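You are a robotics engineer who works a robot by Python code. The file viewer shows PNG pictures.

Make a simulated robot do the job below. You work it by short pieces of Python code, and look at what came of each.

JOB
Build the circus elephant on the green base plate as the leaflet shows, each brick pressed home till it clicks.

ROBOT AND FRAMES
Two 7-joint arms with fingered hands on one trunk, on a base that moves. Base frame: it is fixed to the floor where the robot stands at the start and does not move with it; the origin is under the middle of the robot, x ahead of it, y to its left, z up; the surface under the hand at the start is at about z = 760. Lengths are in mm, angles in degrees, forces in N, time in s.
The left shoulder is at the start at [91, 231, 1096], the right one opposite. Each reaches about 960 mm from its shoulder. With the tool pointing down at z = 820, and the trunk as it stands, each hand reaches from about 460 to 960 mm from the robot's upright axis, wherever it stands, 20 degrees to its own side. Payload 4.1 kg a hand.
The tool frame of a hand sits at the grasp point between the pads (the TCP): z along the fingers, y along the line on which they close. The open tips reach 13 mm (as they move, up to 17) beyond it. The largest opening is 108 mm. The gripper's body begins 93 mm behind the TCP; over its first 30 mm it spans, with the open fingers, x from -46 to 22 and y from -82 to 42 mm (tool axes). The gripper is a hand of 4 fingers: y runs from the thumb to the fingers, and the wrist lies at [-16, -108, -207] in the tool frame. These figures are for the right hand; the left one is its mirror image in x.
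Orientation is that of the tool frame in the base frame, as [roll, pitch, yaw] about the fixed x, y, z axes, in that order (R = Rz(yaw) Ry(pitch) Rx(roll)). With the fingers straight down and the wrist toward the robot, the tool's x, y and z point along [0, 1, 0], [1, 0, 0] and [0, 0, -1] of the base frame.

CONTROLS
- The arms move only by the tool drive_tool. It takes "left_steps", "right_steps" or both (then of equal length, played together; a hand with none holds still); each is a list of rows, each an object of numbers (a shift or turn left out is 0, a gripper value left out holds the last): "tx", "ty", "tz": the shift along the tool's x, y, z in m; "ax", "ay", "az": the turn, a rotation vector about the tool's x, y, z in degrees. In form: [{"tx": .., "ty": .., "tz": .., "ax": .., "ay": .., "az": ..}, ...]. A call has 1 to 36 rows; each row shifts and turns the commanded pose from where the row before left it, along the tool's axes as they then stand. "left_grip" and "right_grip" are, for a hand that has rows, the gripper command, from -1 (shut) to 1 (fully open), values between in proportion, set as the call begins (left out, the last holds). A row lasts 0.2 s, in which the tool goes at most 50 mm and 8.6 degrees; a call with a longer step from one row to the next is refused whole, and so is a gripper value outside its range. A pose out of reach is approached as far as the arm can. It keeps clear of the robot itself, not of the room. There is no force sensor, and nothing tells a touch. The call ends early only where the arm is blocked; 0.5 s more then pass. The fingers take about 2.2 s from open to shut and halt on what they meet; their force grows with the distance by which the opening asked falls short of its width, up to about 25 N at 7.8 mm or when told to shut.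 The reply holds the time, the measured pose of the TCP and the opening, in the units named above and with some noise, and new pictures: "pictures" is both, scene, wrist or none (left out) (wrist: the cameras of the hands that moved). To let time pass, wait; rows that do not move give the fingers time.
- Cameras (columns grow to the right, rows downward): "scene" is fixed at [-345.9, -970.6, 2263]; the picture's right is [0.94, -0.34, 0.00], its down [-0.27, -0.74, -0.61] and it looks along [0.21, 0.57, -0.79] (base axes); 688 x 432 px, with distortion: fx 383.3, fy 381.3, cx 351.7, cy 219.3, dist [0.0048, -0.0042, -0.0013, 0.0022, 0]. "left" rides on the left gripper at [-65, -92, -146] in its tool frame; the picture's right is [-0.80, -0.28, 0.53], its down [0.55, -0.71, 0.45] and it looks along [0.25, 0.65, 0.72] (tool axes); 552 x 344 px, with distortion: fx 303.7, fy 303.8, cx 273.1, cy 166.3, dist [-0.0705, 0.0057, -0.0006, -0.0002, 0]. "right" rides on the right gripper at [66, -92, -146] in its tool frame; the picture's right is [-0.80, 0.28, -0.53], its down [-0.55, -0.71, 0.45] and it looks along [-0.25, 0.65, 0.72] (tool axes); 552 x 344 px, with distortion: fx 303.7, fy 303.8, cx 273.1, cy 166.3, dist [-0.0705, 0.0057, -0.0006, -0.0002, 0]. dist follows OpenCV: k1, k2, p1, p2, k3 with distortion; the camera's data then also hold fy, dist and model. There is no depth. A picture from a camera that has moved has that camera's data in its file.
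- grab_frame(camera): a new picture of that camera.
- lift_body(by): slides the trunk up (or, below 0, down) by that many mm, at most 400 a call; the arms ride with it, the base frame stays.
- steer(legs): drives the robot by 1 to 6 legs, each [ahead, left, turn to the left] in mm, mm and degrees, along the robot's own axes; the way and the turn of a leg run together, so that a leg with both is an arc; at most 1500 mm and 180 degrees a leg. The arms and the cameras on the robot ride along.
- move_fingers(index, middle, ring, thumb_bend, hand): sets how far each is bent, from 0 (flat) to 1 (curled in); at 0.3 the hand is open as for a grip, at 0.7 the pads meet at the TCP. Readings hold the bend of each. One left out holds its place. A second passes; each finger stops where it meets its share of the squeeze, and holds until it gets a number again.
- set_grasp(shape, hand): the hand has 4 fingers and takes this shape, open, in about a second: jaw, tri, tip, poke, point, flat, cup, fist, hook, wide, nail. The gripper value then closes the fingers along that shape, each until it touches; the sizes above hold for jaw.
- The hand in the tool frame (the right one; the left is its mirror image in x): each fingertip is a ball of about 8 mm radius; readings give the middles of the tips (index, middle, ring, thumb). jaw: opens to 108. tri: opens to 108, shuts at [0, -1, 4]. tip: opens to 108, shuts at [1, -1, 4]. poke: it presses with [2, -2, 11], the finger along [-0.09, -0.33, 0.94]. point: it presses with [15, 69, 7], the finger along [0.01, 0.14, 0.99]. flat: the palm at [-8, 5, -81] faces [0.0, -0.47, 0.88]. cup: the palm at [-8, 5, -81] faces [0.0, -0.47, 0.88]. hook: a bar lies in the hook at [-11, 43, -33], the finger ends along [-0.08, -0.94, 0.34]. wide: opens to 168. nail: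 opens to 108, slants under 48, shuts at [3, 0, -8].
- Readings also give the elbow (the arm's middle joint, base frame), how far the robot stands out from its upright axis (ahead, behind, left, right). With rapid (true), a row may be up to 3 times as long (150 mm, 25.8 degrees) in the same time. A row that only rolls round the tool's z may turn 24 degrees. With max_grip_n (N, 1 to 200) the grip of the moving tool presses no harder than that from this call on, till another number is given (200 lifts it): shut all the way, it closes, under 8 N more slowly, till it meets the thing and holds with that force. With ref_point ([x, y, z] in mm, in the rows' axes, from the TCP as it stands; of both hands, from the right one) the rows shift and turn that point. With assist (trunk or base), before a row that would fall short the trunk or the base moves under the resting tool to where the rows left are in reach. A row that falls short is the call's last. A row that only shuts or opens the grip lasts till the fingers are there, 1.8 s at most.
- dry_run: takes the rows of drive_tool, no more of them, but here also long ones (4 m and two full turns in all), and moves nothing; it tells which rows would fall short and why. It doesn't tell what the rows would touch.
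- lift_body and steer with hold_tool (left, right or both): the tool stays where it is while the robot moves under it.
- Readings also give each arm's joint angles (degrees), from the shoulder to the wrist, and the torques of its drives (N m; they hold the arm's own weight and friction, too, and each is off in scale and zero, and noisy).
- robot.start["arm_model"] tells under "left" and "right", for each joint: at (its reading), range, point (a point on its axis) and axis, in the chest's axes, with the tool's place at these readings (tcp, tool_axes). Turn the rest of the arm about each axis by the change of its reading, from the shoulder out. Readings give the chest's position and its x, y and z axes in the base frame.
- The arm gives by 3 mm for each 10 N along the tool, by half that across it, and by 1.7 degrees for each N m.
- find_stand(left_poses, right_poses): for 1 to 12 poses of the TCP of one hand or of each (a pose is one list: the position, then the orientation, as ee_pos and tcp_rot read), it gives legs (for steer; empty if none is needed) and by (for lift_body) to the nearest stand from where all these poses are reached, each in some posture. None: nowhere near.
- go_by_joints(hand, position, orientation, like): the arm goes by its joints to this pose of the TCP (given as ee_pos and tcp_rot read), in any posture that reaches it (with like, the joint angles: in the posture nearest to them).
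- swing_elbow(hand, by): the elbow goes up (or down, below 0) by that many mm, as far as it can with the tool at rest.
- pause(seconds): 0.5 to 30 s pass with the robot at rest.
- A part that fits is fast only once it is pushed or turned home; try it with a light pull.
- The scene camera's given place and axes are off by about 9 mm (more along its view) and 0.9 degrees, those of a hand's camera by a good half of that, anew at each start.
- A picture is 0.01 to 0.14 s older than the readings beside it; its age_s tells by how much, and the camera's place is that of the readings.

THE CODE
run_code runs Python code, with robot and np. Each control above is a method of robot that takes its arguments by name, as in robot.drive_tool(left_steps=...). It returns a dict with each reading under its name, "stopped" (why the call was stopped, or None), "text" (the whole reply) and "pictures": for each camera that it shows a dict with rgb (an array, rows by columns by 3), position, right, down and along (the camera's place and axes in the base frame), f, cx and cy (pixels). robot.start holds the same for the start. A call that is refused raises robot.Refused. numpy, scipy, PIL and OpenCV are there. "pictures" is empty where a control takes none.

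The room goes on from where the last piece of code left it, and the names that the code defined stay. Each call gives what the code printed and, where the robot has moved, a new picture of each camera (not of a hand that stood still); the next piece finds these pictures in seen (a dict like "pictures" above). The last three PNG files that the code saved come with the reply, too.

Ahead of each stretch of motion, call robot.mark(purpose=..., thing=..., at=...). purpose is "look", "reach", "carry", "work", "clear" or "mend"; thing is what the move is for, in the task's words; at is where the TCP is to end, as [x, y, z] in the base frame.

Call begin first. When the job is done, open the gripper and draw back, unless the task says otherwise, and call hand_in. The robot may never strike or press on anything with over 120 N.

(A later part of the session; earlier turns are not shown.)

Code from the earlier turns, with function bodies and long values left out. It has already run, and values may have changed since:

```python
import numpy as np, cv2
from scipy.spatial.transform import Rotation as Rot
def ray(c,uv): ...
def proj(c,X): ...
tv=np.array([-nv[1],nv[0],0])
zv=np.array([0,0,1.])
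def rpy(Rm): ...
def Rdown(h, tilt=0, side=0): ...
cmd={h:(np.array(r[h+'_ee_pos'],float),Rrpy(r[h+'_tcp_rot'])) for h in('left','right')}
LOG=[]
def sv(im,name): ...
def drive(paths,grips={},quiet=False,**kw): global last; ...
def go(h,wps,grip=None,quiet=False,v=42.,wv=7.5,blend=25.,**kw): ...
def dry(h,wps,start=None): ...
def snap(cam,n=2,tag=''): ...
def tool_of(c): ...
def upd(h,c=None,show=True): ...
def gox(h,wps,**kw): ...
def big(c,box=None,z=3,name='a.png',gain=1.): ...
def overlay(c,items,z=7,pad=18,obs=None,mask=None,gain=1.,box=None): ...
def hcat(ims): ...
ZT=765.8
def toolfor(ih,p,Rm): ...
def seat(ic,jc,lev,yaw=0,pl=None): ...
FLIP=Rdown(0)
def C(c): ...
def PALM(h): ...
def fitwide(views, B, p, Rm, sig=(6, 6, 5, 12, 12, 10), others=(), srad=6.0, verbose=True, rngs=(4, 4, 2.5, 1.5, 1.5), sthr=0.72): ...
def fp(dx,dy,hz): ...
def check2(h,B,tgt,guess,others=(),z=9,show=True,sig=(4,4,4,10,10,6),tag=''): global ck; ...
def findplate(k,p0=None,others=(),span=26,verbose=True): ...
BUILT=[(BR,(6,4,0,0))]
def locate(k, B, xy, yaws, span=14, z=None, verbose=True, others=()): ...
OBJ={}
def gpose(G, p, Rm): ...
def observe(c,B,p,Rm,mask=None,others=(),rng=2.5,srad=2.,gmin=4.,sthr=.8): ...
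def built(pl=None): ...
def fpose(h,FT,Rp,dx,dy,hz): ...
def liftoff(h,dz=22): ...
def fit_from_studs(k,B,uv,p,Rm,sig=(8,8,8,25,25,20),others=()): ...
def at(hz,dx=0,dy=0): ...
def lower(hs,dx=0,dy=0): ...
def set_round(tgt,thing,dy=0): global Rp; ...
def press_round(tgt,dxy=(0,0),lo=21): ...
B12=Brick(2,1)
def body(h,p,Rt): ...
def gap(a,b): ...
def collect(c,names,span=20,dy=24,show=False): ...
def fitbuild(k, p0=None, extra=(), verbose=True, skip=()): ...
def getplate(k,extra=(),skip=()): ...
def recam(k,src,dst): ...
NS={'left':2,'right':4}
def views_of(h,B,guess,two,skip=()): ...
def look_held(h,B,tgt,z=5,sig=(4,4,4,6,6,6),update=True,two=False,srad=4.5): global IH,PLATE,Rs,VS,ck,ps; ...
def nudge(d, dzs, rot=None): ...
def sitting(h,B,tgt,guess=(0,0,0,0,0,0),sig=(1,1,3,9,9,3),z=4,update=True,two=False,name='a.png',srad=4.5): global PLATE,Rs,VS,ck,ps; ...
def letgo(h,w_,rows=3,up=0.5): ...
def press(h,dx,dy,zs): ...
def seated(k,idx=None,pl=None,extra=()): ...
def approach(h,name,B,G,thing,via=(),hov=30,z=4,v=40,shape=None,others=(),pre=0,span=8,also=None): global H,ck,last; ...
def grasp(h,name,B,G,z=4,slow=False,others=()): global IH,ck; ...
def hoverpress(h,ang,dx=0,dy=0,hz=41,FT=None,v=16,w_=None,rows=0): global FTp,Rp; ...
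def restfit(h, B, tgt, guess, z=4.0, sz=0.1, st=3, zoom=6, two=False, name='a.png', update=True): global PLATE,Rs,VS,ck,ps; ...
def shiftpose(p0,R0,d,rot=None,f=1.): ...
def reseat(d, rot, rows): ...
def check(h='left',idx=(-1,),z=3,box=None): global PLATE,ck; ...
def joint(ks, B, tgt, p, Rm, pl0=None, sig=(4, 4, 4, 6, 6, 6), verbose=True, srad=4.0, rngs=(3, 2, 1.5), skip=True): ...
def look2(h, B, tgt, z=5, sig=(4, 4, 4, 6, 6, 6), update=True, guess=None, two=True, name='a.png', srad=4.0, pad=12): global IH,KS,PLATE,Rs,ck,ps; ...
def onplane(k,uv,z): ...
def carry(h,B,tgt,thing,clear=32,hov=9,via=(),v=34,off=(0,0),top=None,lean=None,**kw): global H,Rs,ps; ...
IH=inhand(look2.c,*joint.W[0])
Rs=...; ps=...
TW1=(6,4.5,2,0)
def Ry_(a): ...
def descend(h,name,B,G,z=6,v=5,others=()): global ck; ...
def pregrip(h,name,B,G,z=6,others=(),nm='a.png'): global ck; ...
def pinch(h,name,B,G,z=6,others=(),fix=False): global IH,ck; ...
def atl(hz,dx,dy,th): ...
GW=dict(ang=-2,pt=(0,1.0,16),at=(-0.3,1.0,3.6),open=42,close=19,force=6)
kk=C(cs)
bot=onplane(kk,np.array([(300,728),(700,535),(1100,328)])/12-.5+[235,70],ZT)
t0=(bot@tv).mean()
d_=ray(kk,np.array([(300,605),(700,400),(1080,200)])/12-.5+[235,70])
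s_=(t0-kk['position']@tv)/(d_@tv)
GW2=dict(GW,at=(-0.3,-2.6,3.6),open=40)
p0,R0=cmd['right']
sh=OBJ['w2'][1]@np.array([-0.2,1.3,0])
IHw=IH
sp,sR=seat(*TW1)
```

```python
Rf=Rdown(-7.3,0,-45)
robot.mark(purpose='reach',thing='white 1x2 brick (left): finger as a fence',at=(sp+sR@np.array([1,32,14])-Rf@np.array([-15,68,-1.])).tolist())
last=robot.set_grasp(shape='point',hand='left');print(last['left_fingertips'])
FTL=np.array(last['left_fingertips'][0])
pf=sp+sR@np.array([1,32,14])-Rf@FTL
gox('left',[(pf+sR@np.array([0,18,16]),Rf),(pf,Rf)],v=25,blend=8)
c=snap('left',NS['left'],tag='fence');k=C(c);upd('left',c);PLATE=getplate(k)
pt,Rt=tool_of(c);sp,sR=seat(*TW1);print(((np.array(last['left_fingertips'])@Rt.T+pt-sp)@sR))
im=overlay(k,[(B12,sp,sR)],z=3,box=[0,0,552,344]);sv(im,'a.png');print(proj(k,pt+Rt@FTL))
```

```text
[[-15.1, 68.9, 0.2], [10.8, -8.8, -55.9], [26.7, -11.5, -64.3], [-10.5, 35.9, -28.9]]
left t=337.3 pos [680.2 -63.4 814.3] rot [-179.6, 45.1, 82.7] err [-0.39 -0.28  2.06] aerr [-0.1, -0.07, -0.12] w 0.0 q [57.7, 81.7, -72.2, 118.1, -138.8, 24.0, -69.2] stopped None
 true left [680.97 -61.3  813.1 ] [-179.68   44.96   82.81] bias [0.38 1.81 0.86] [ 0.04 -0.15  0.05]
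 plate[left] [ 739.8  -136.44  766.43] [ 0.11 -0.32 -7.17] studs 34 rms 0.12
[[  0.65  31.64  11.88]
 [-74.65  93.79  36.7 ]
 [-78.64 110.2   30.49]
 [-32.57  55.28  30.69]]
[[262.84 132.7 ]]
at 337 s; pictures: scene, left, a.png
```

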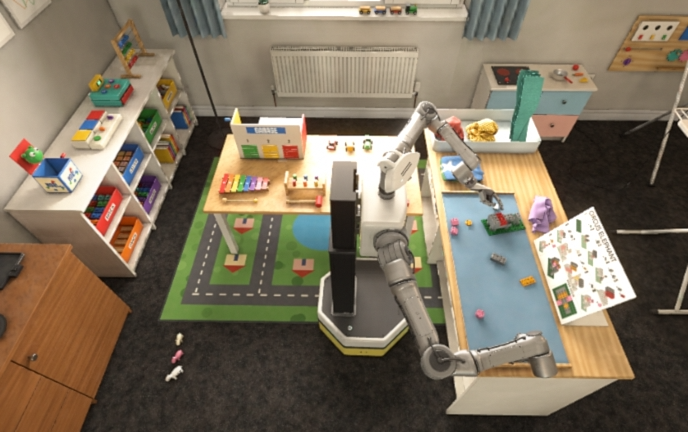

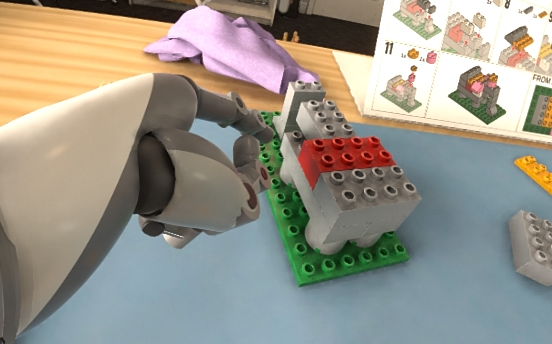

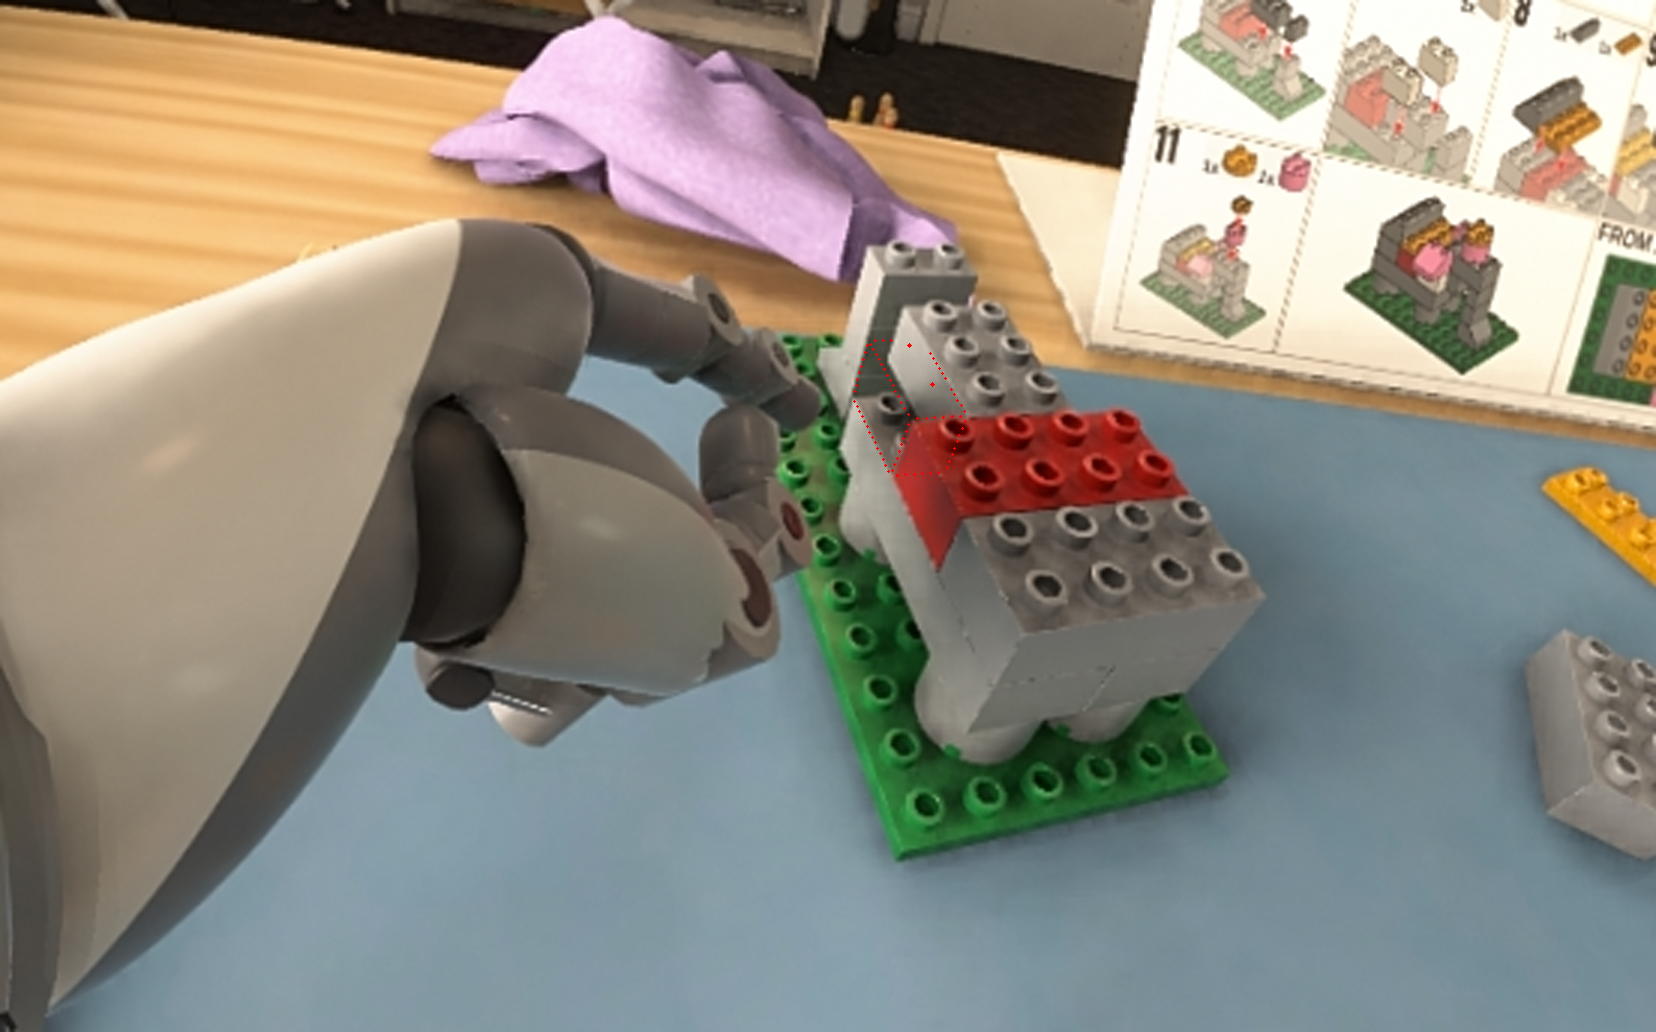

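```python
TH=21.;IH=IHw;H='right';LEAN=PLATE[1]@Ry_(TH)@PLATE[1].T
pt,Rt=toolfor(IH,sp+zv*8,LEAN@sR);t=dry('right',[(cmd['right'][0]+zv*60,cmd['right'][1]),(pt+zv*35,Rt),(pt,Rt)])
if t.startswith('every'):
    d=carry('right',B12,TW1,'white 1x2 brick (left)',clear=55,hov=17,top=25,off=(5,4),lean=LEAN,z=7,sig=(4,4,4,8,6,6))
```

```text
9 every row is in reach
right t=343.0 pos [ 750.7 -109.1  847.4] rot [-160.0, 1.6, 83.3] err [-3.88  1.19  0.65] aerr [0.08, 0.06, 0.37] w 27.4 q [84.9, 1.8, -62.5, 63.0, 60.4, -89.7, 59.5] stopped None
 plate[right] [ 738.26 -135.9   766.19] [ 0.25  0.2  -6.88] studs 19 rms 0.15
 plate[left] [ 739.9  -136.79  766.5 ] [-0.06 -0.41 -7.28] studs 31 rms 0.14
  joint: sd [0.25 0.16 0.26 0.54 0.65 0.4 ] studs [0, 0] edges [45, 48] rms 0.00
  off seat [ 0.96  3.15 16.13] turn [ 0.2  20.23  1.91]
  in hand [-1.39  0.44 20.42] [-178.13   -0.52   87.79]
  tips on seat [[25.9, 6.3, 24.6], [-14.0, 4.6, 39.7]] w 27.4 give [-5.41  0.41  0.72]
at 343 s; pictures: scene, right, a.png
```

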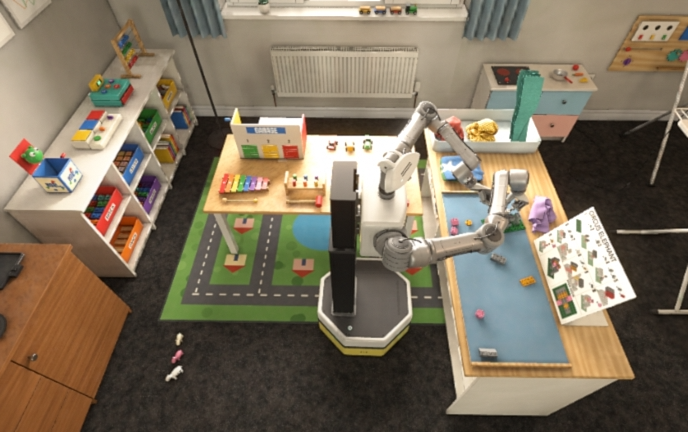

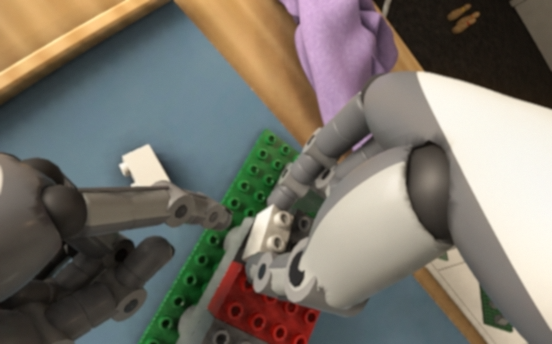

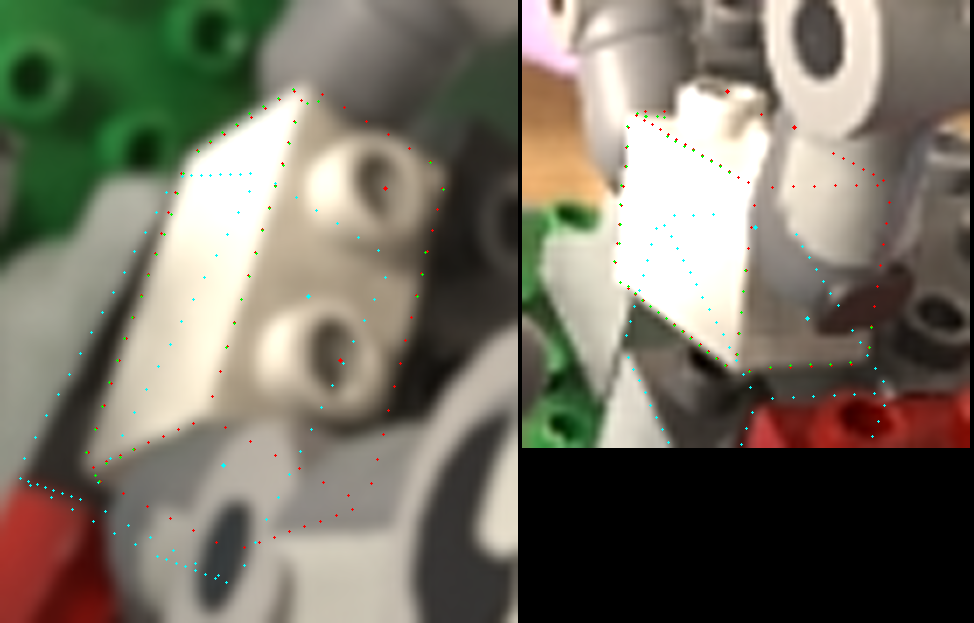

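```python
TH=20.
drive({'right':[atl(z,x,y,TH) for z,x,y in[(14.5,1.6,2.2),(12.5,1.4,1.1),(11,1.2,.5),(10.3,1.1,.4)]]})
d=look2('right',B12,TW1,update=False,z=7)
cs=[c_ for c_ in LOG if c_['name']=='right' and c_['tag']=='v']
sv(hcat([big(c_,[235,190,305,275],7,None,1.) for c_ in (cs[-4],cs[-2],cs[-1])]),'b.png')
```

```text
right t=344.3 pos [ 749.5 -110.   840.9] rot [-160.3, 2.1, 81.7] err [-4.8   3.   -0.01] aerr [0.11, -0.02, 0.61] w 27.4 q [84.3, 1.6, -63.0, 63.1, 59.3, -89.9, 61.4] stopped None
 plate[right] [ 737.29 -135.2   766.53] [ 0.24  0.27 -6.98] studs 19 rms 0.16
 plate[left] [ 739.91 -136.69  766.5 ] [-0.01 -0.35 -7.26] studs 31 rms 0.14
  joint: sd [0.25 0.18 0.29 0.54 0.82 0.42] studs [0, 0] edges [45, 40] rms 0.00
  off seat [1.53 1.14 8.75] turn [ 0.08 19.6   0.27]
  in hand [-1.55  0.75 20.67] [-178.22   -0.18   87.58]
  tips on seat [[26.3, 3.7, 17.6], [-13.7, 3.4, 32.6]] w 27.4 give [-0.54  1.47 -0.94]
at 344 s; pictures: scene, right, a.png, b.png
```

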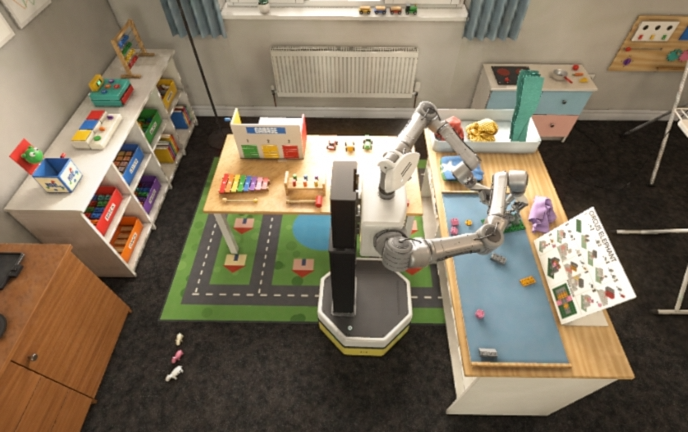

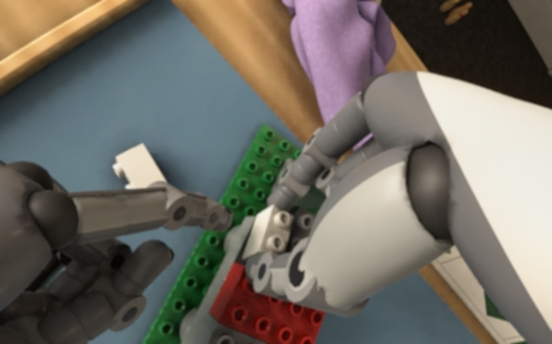

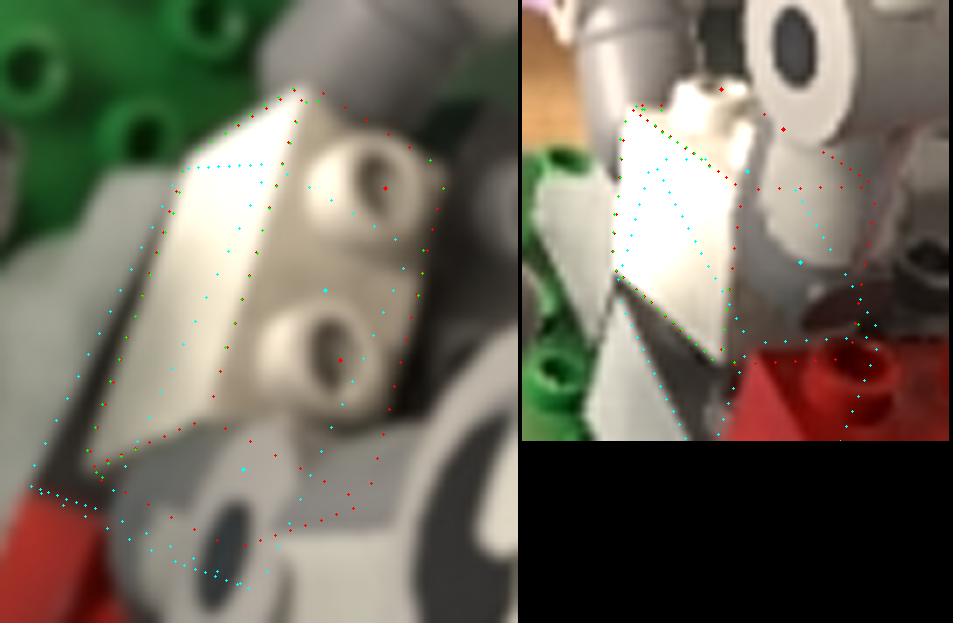

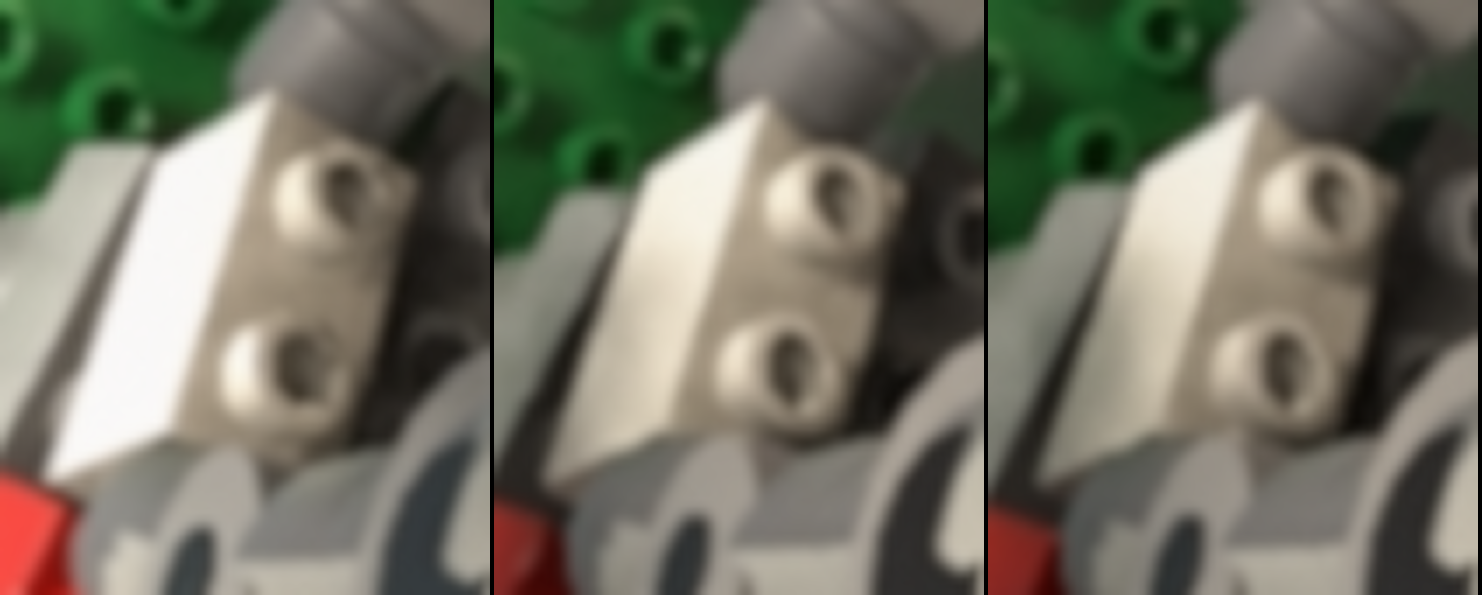

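```python
def tip_on_seat(h,tgt,i=None,fi=0):
    i=[k['name'] for k in joint.ks].index(h) if i is None else i;pt,Rt=joint.ks[i]['tool'];sp,sR=seat(*tgt,pl=joint.P[i])
    return sR.T@(pt+Rt@np.array(last[h+'_fingertips'][fi])-sp)
def fence_to(h,tgt,xyz,fs=(.45,.85,1)):
    e=tip_on_seat(h,tgt);p0,R0=cmd[h];sh=Rs@(np.array(xyz,float)-e);return [(p0+sh*f,R0) for f in fs]
print(tip_on_seat('left',TW1))
p0,R0=cmd['right'];pa=[(shiftpose(p0,R0,(0.8,1.1),None,f)[0]+zv*z,R0) for f,z in[(.6,0),(1,-.3),(1,-.8)]]
drive({'right':pa,'left':fence_to('left',TW1,(1.5,17.8,14))})
d=look2('right',B12,TW1,update=False,z=7,pad=25);print(tip_on_seat('left',TW1))
```

```text
[ 0.26 31.68 11.63]
right t=345.4 pos [ 751.3 -111.5  838.7] rot [-160.3, 2.1, 81.7] err [-2.07  2.49 -1.4 ] aerr [0.11, -0.02, 0.61] w 27.4 q [84.3, 1.7, -63.0, 63.1, 59.2, -89.9, 61.3] stopped None
left t=345.4 pos [680.  -75.8 815.2] rot [-179.6, 45.0, 82.7] err [-0.16  1.25  0.65] aerr [0.0, -0.09, -0.12] w 0.0 q [59.5, 80.2, -72.2, 118.8, -139.0, 26.8, -68.0] stopped None
 plate[right] [ 739.2  -135.61  767.29] [ 0.29  0.31 -7.  ] studs 18 rms 0.25
 plate[left] [ 739.45 -137.04  766.17] [ 0.12 -0.37 -7.13] studs 28 rms 0.13
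  joint: sd [0.29 0.21 0.39 0.73 1.1  0.47] studs [0, 0] edges [43, 30] rms 0.00
  off seat [1.96 0.29 7.81] turn [ 0.64 19.78  0.19]
  in hand [-1.38  0.62 20.55] [-177.64   -0.44   87.54]
  tips on seat [[26.8, 2.7, 16.6], [-13.2, 2.3, 31.5]] w 27.4 give [ 2.7   1.   -0.42]
[ 1.8  18.07 13.77]
at 345 s; pictures: scene, left, a.png
```

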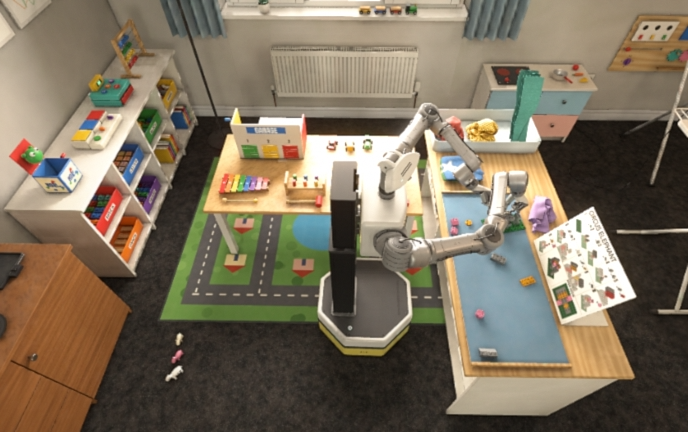

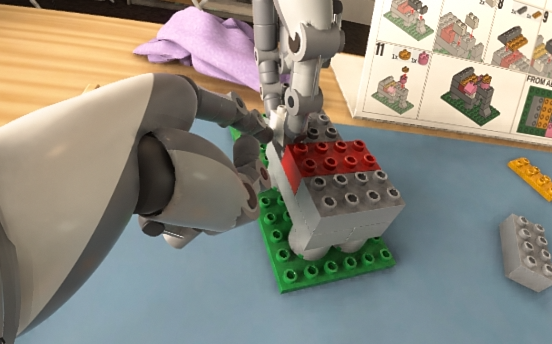

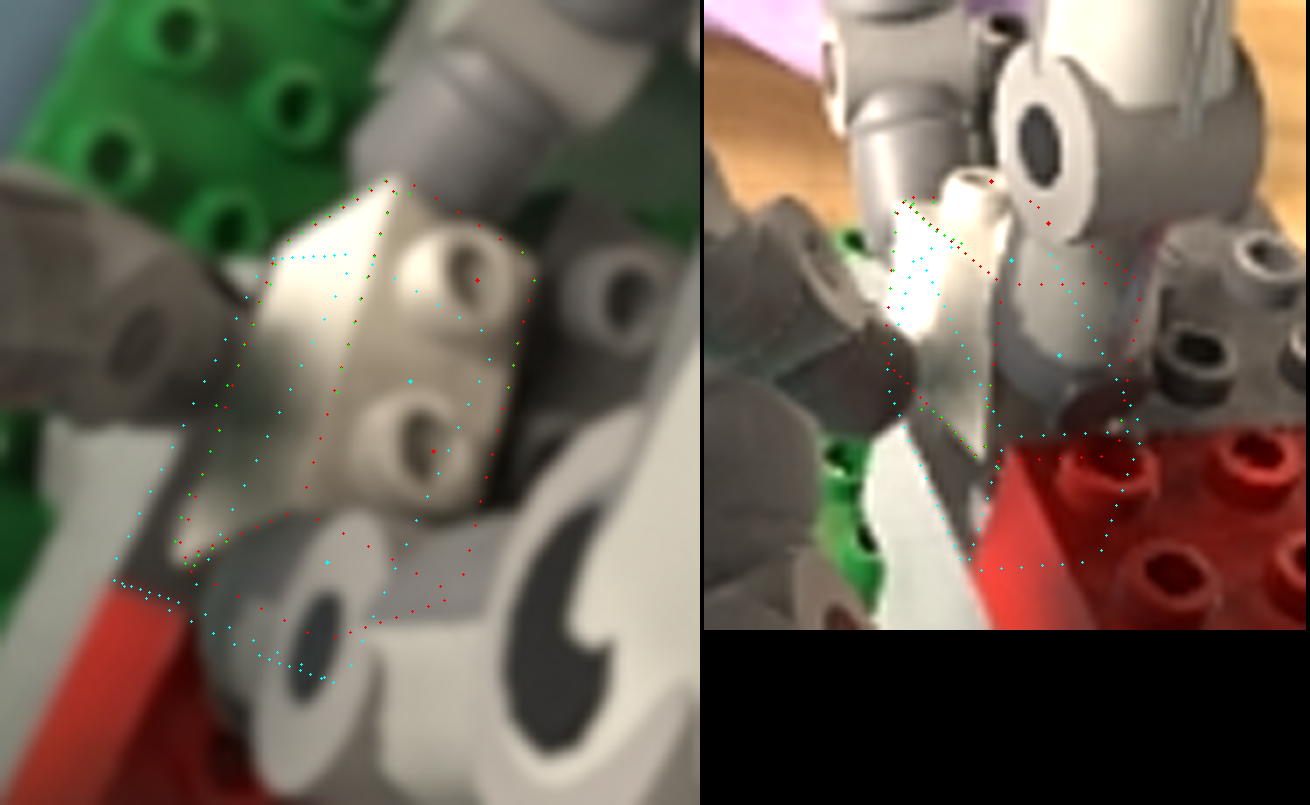

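```python
p0,R0=cmd['right'];pa=[(shiftpose(p0,R0,(0.9,0.2),None,f)[0]+zv*z,R0) for f,z in[(1,0),(1,0)]]
drive({'right':pa,'left':fence_to('left',TW1,(1.5,16.6,14),fs=(.8,1))},quiet=True)
letgo('right',42,rows=3,up=0.3)
d=look2('right',B12,TW1,guess=(0.5,0,3.3,0,0,0),z=7,pad=25);print(tip_on_seat('left',TW1))
```

```text
plate[right] [ 739.64 -135.45  766.69] [ 0.3   0.46 -6.98] studs 15 rms 0.27
 plate[left] [ 738.96 -136.22  767.81] [ 0.03 -0.44 -7.25] studs 26 rms 0.12
  joint: sd [0.23 0.19 0.4  0.72 1.09 0.51] studs [0, 0] edges [38, 36] rms 0.00
  off seat [0.63 1.16 3.22] turn [ 3.65  0.65 -1.16]
  tips on seat [[31.5, 0.6, 14.6], [-21.9, 1.3, 35.7]] w 39.6 give [2.23 0.53 0.14]
[ 0.71 16.5  14.57]
at 348 s; pictures: scene, right, a.png
```

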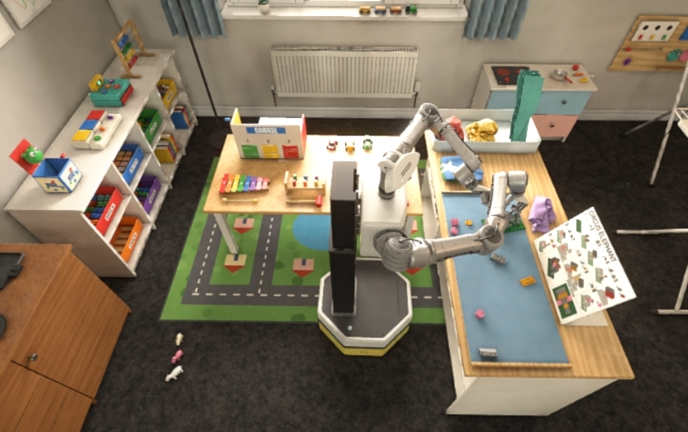

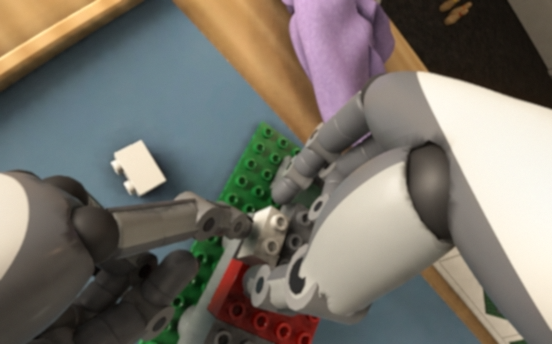

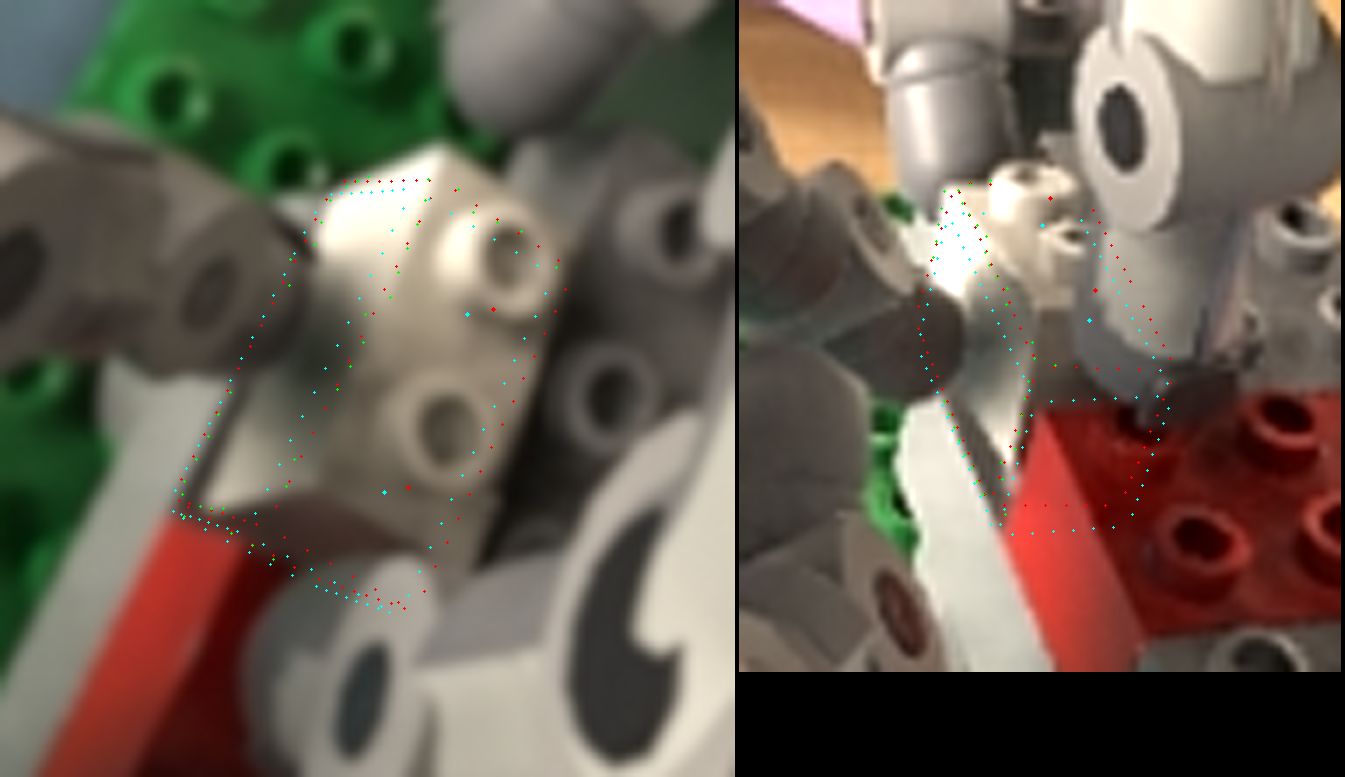

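```python
for g in[(0.5,0,6,0,12,0),(0.5,0,5.5,0,8,0)]:
    d=look2('right',B12,TW1,guess=g,z=7,pad=25,srad=6)
```

```text
plate[right] [ 739.65 -135.41  766.57] [ 0.43  0.46 -7.01] studs 15 rms 0.26
 plate[left] [ 738.96 -136.22  767.78] [ 0.04 -0.43 -7.25] studs 26 rms 0.12
  joint: sd [0.21 0.18 0.34 0.48 0.64 0.38] studs [1, 0] edges [59, 36] rms 0.28
  off seat [ 0.07 -0.24  5.14] turn [-0.04 13.13 -0.82]
  tips on seat [[31.5, 0.1, 14.2], [-22.0, 0.6, 35.2]] w 39.6 give [0. 0. 0.]
 plate[right] [ 739.55 -135.41  767.13] [ 0.08  0.59 -7.  ] studs 15 rms 0.28
 plate[left] [ 738.95 -136.26  767.79] [ 0.01 -0.43 -7.27] studs 26 rms 0.12
  joint: sd [0.22 0.18 0.34 0.48 0.65 0.38] studs [1, 0] edges [58, 36] rms 0.30
  off seat [ 0.16 -0.26  5.1 ] turn [-0.06 12.91 -0.73]
  tips on seat [[31.5, 0.1, 14.2], [-22.0, 0.7, 35.2]] w 39.6 give [0. 0. 0.]
at 348 s; pictures: a.png
```

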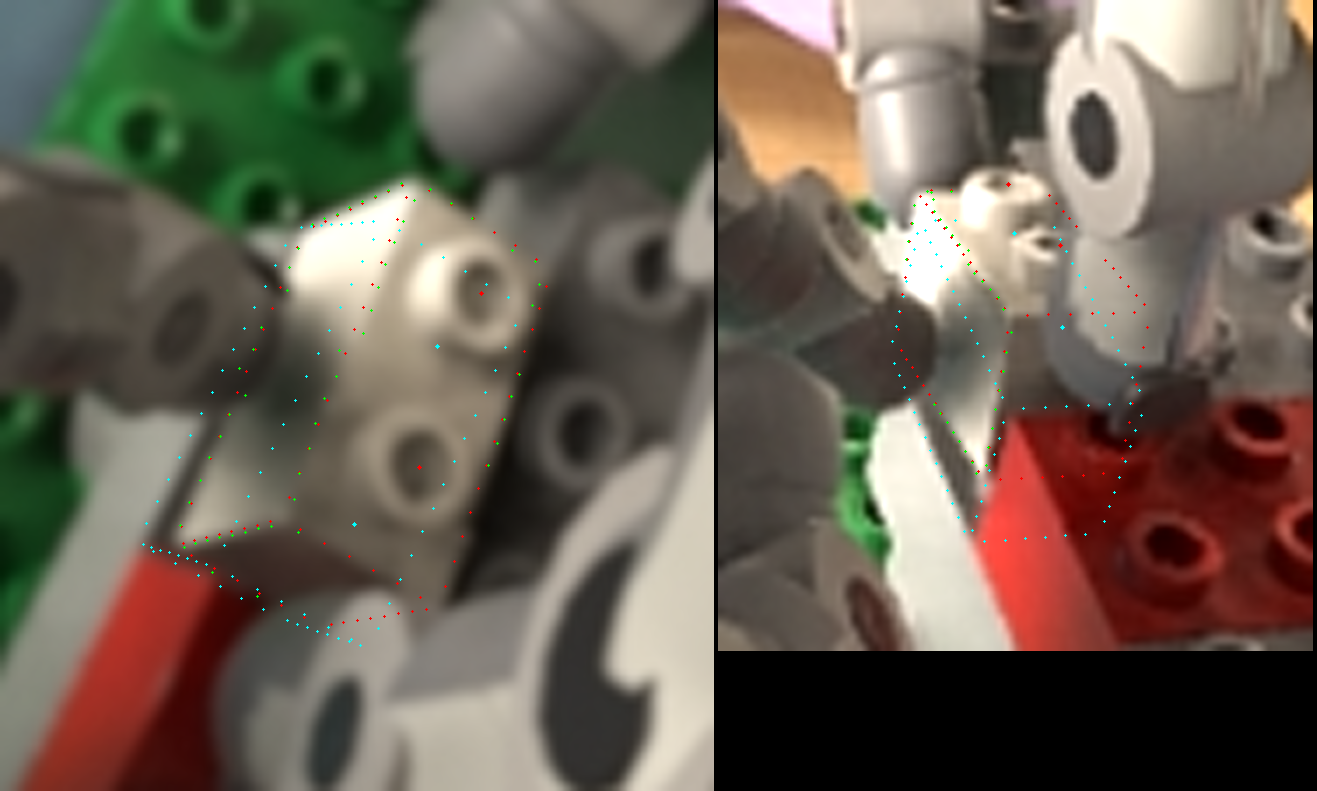

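```python
robot.mark(purpose='work',thing='white 1x2 brick (left): press home',at=(ps+zv*30).tolist())
FTp=np.array(last['right_fingertips'][0]);print(FTp)
Rp=Rs@FLIP@Rot.from_euler('x',10,degrees=True).as_matrix()
p0,R0=cmd['right'];hv=fpose('right',FTp,Rp,0.5,0,43)
go('right',[(p0+zv*24,R0),hv],v=11,wv=4,blend=5)
d=look2('right',B12,TW1,guess=(0.1,-.2,5.1,0,13,0),z=7,pad=25,srad=5)
```

```text
[ 0.1 28.6  5.3]
right t=350.3 pos [ 715.4 -109.9  864.9] rot [-169.4, -0.1, 82.7] err [-4.38  1.43 -0.43] aerr [0.06, 0.09, 0.29] w 39.6 q [80.3, 9.5, -63.7, 85.7, 52.0, -91.9, 72.3] stopped None
 plate[right] [ 739.8  -135.3   768.45] [ 0.37  0.08 -6.93] studs 28 rms 0.29
 plate[left] [ 738.98 -136.18  767.68] [ 0.05 -0.41 -7.24] studs 27 rms 0.12
  joint: sd [0.3  0.17 0.31 0.48 0.63 0.4 ] studs [1, 0] edges [61, 54] rms 0.28
  off seat [ 0.51 -0.5   4.89] turn [-0.98 12.51 -0.64]
  tips on seat [[0.9, -0.3, 42.5], [-55.2, -1.5, 54.9]] w 39.6 give [-0.25 -0.54  0.91]
at 350 s; pictures: scene, right, a.png
```

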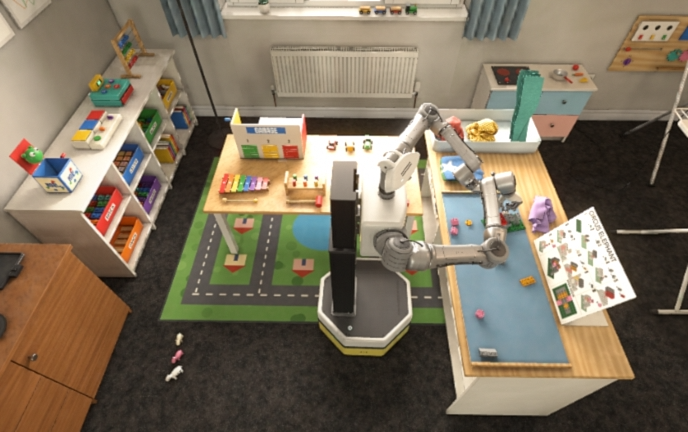

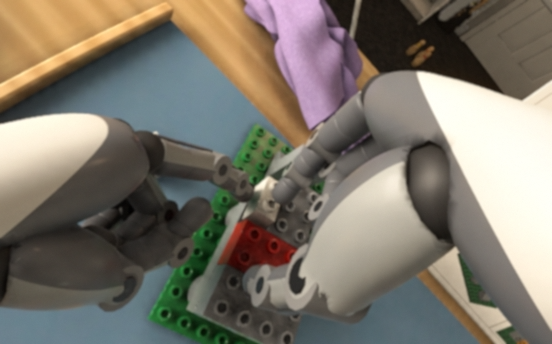

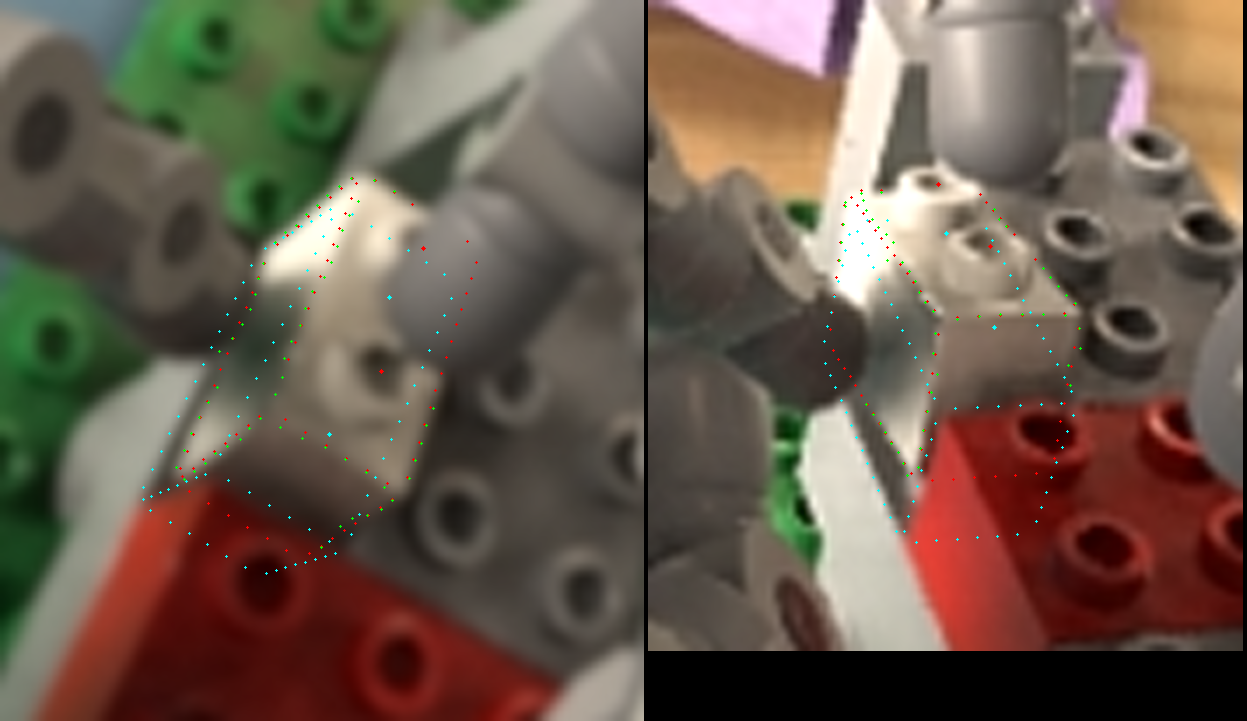

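```python
drive({'right':[fpose('right',FTp,Rp,x,0,z) for x,z in[(0.5,39.5),(0.5,37),(0,35),(-.3,33),(-.5,31),(-.5,29),(-.5,29)]]})
d=look2('right',B12,TW1,guess=(0,0,2,0,2,0),z=7,pad=25,srad=5,update=False)
```

```text
right t=351.8 pos [ 713.9 -109.   853.8] rot [-169.5, -0.1, 82.7] err [-4.56  1.87  1.87] aerr [0.14, -0.15, 0.07] w 39.4 q [79.2, 9.2, -64.5, 85.7, 50.9, -91.2, 72.6] stopped None
 plate[right] [ 740.44 -135.93  766.39] [ 0.37  0.03 -6.89] studs 22 rms 0.20
 plate[left] [ 738.94 -136.32  767.56] [ 0.09 -0.41 -7.28] studs 24 rms 0.12
  joint: sd [0.35 0.19 0.38 0.54 0.69 0.38] studs [0, 0] edges [53, 46] rms 0.00
  off seat [ 0.22 -0.27  2.72] turn [0.43 0.89 0.53]
  tips on seat [[-1.0, 0.1, 30.9], [-56.2, -0.4, 43.6]] w 39.4 give [ 1.06  0.2  -0.03]
at 352 s; pictures: scene, right, a.png
```

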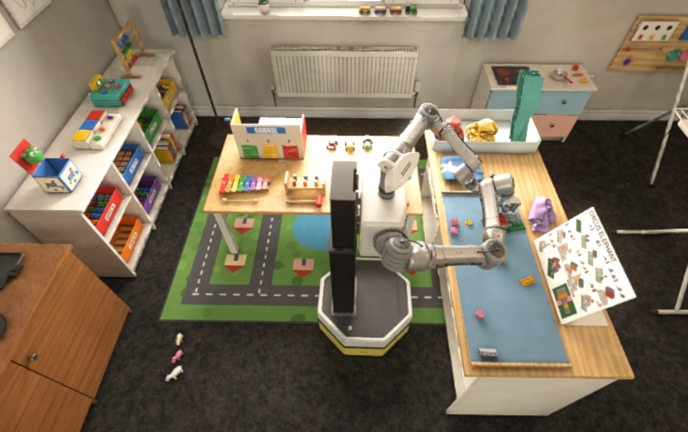

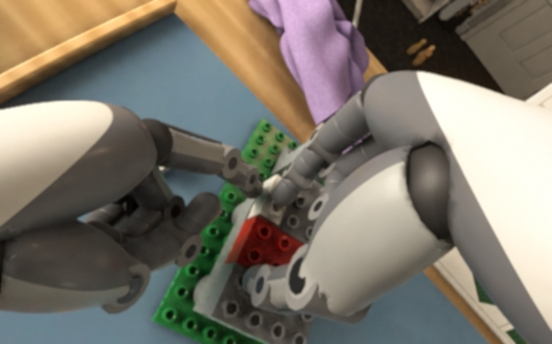

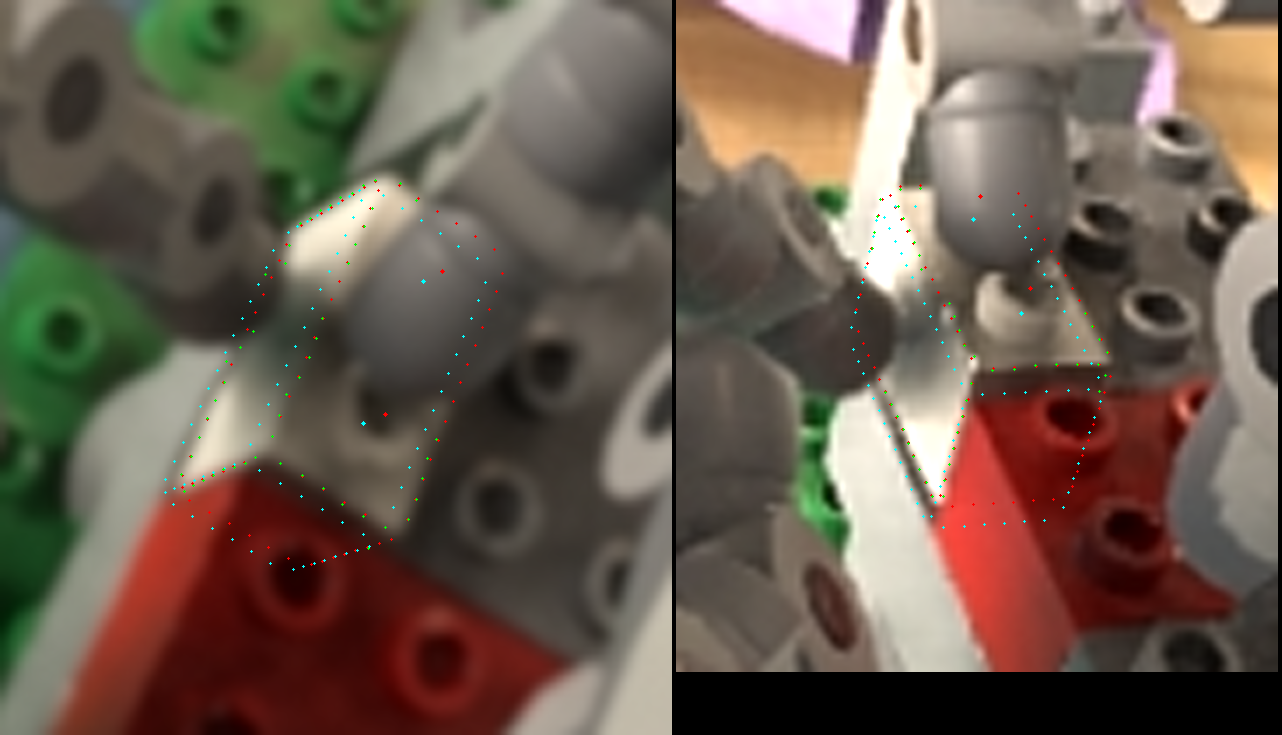

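```python
drive({'right':[fpose('right',FTp,Rp,0.2,0,z) for z in(26.5,24,22,21,21)]})
d=look2('right',B12,TW1,guess=(0,0,0.3,0,0,0),z=7,pad=25,srad=3,update=False)
```

```text
right t=353.3 pos [ 715.5 -108.   847.7] rot [-170.0, -0.2, 82.8] err [-3.65  2.91  3.77] aerr [0.18, -0.66, 0.17] w 40.4 q [78.6, 9.2, -64.9, 85.8, 50.0, -90.5, 72.6] stopped None
 plate[right] [ 739.89 -136.46  765.14] [ 0.46  0.2  -6.91] studs 24 rms 0.26
 plate[left] [ 739.06 -136.34  767.71] [ 0.07 -0.42 -7.27] studs 24 rms 0.14
  joint: sd [0.38 0.22 0.43 0.53 0.77 0.42] studs [0, 0] edges [50, 41] rms 0.00
  off seat [-0.23 -0.07 -0.17] turn [ 0.4  -0.47  0.52]
  tips on seat [[-2.0, 1.2, 27.7], [-55.8, -0.2, 37.1]] w 40.4 give [ 0.49 -0.13  1.83]
at 353 s; pictures: scene, right, a.png
```

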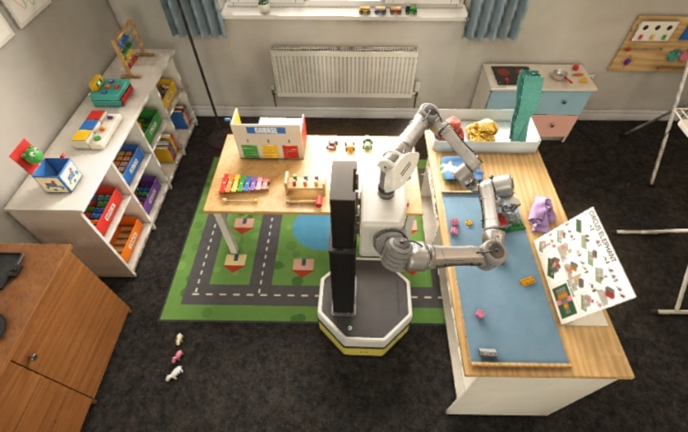

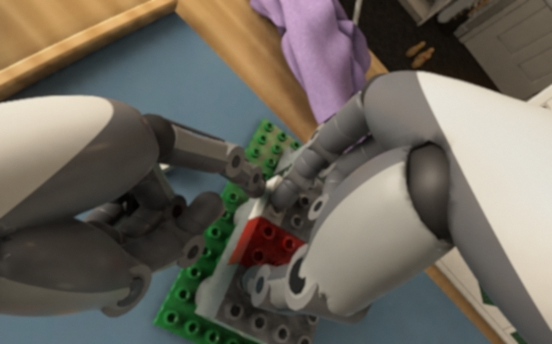

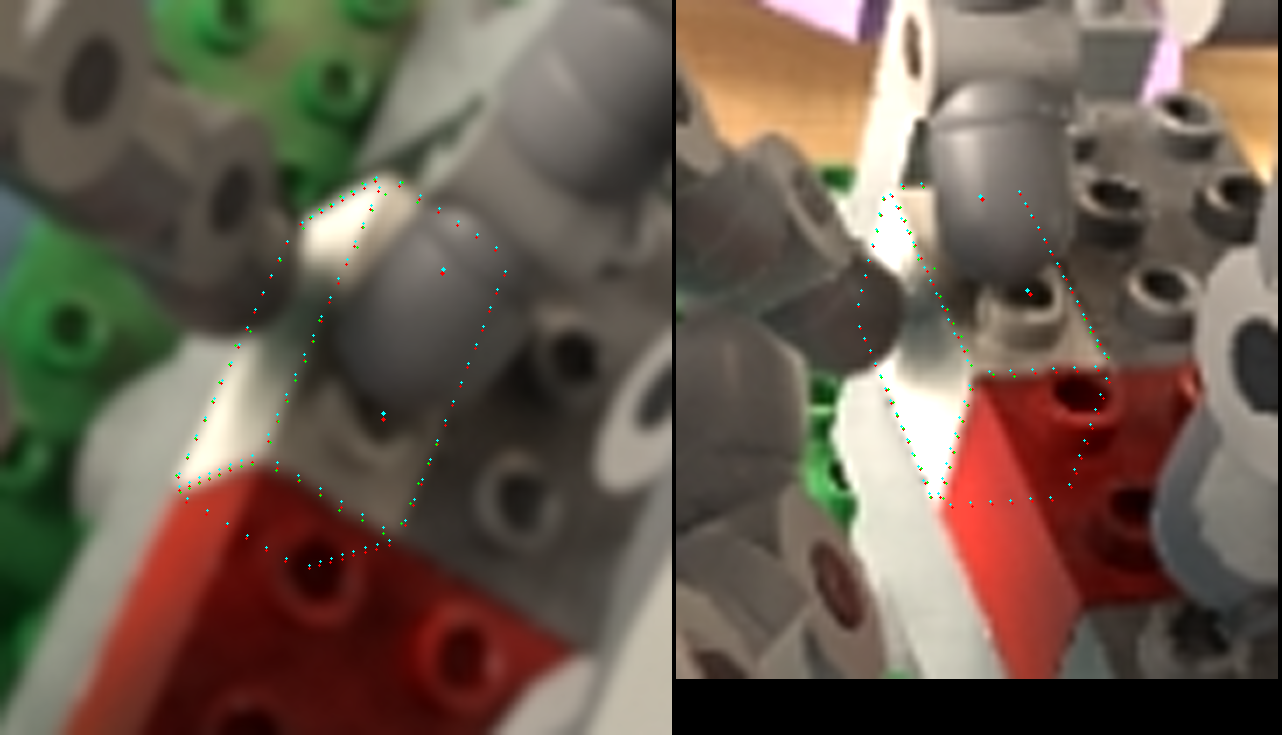

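```python
drive({'right':[fpose('right',FTp,Rp,0.5,0,z) for z in(18,18)]},quiet=True)
BUILT.append((B12,TW1))
robot.mark(purpose='clear',thing='white 1x2 brick (left)',at=(cmd['right'][0]+zv*60).tolist())
pl0,Rl0=cmd['left'];pr_=[fpose('right',FTp,Rp,x,y,z) for x,y,z in[(0,0,23),(-.5,0,28),(-1,0,33),(-1,-2,45),(-1,-12,62),(-2,-30,76),(-3,-45,82)]]
pl_=[(pl0+Rs@np.array([0,y,z]),Rl0) for y,z in[(2,0),(8,2),(18,8),(30,16),(42,24),(50,30),(53,32)]]
drive({'right':pr_,'left':pl_})
check('left')
GF=dict(ang=0)
def fallen_grasp(p,Rm,side=-45):
    Rg=Rdown(rpy(Rm)[2]+180,0,side);return p+Rm@np.array([0,1.6,12.5])-Rg@np.array([0,1.0,3.6]),Rg
pg,Rg=fallen_grasp(*OBJ['w1']);print(pg,rpy(Rg))
Rd=Rdown(-7,0,38);pd=np.array([672,42,ZT+15])
t=dry('left',[(pg+zv*45,Rg),(pg,Rg),(pg+zv*45,Rg),(pd+zv*40,Rd),(pd,Rd),(pd+zv*5,Rdown(-7))]);print(t[:500])
TW2=(6,1.5,2,0);sp,sR=seat(*TW2);RfR=Rdown(-7.3,0,45);pf=sp+sR@np.array([1,-32,14])-RfR@np.array([15,69,0.])
t=dry('right',[(pf+sR@np.array([0,-25,35]),RfR),(pf,RfR)]);print(t[:500])
```

```text
right t=356.4 pos [ 708.  -154.1  904.6] rot [-169.2, -0.1, 82.7] err [-2.56  1.47 -0.06] aerr [0.18, 0.15, 0.07] w 41.2 q [80.8, 15.6, -60.2, 91.5, 55.2, -95.1, 70.7] stopped None
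left t=356.4 pos [685.4 -25.1 847.4] rot [-179.6, 45.0, 82.6] err [-0.68  0.96  0.31] aerr [0.0, -0.09, -0.22] w 0.0 q [64.9, 89.5, -79.7, 117.9, -126.4, 17.3, -78.7] stopped None
 plate[left] [ 739.81 -137.83  766.68] [ 0.36  0.09 -7.49] studs 1 rms 0.04
 plate[left] [ 745.88 -138.62  767.3 ] [-0.1  -0.42 -7.81] studs 45 rms 0.13
   brick (6, 4.5, 2, 0) dz -0.12 +- 0.11 tilt [-0.29  0.52] studs 2 edges 56
  plate from start [19.68 -9.42  1.5 ] 21.8
[756.39 -28.64 779.06] [180.    45.   144.65]
12 every row is in reach
every row is in reach
left fingertips at the last pose, as now bent (base frame): [[737.0, 20.0, 786.0], [665.0, 55.0, 847.0], [664.0, 71.0, 853.0], [704.0, 28.0, 815.0]]
3 every row is in reach
every row is in reach
right fingertips at the last pose, as now bent (base frame): [[695.0, -196.0, 811.0], [656.0, -236.0, 844.0], [650.0, -255.0, 838.0], [637.0, -190.0, 810.0]]
at 356 s; pictures: scene, right, left, a.png
```

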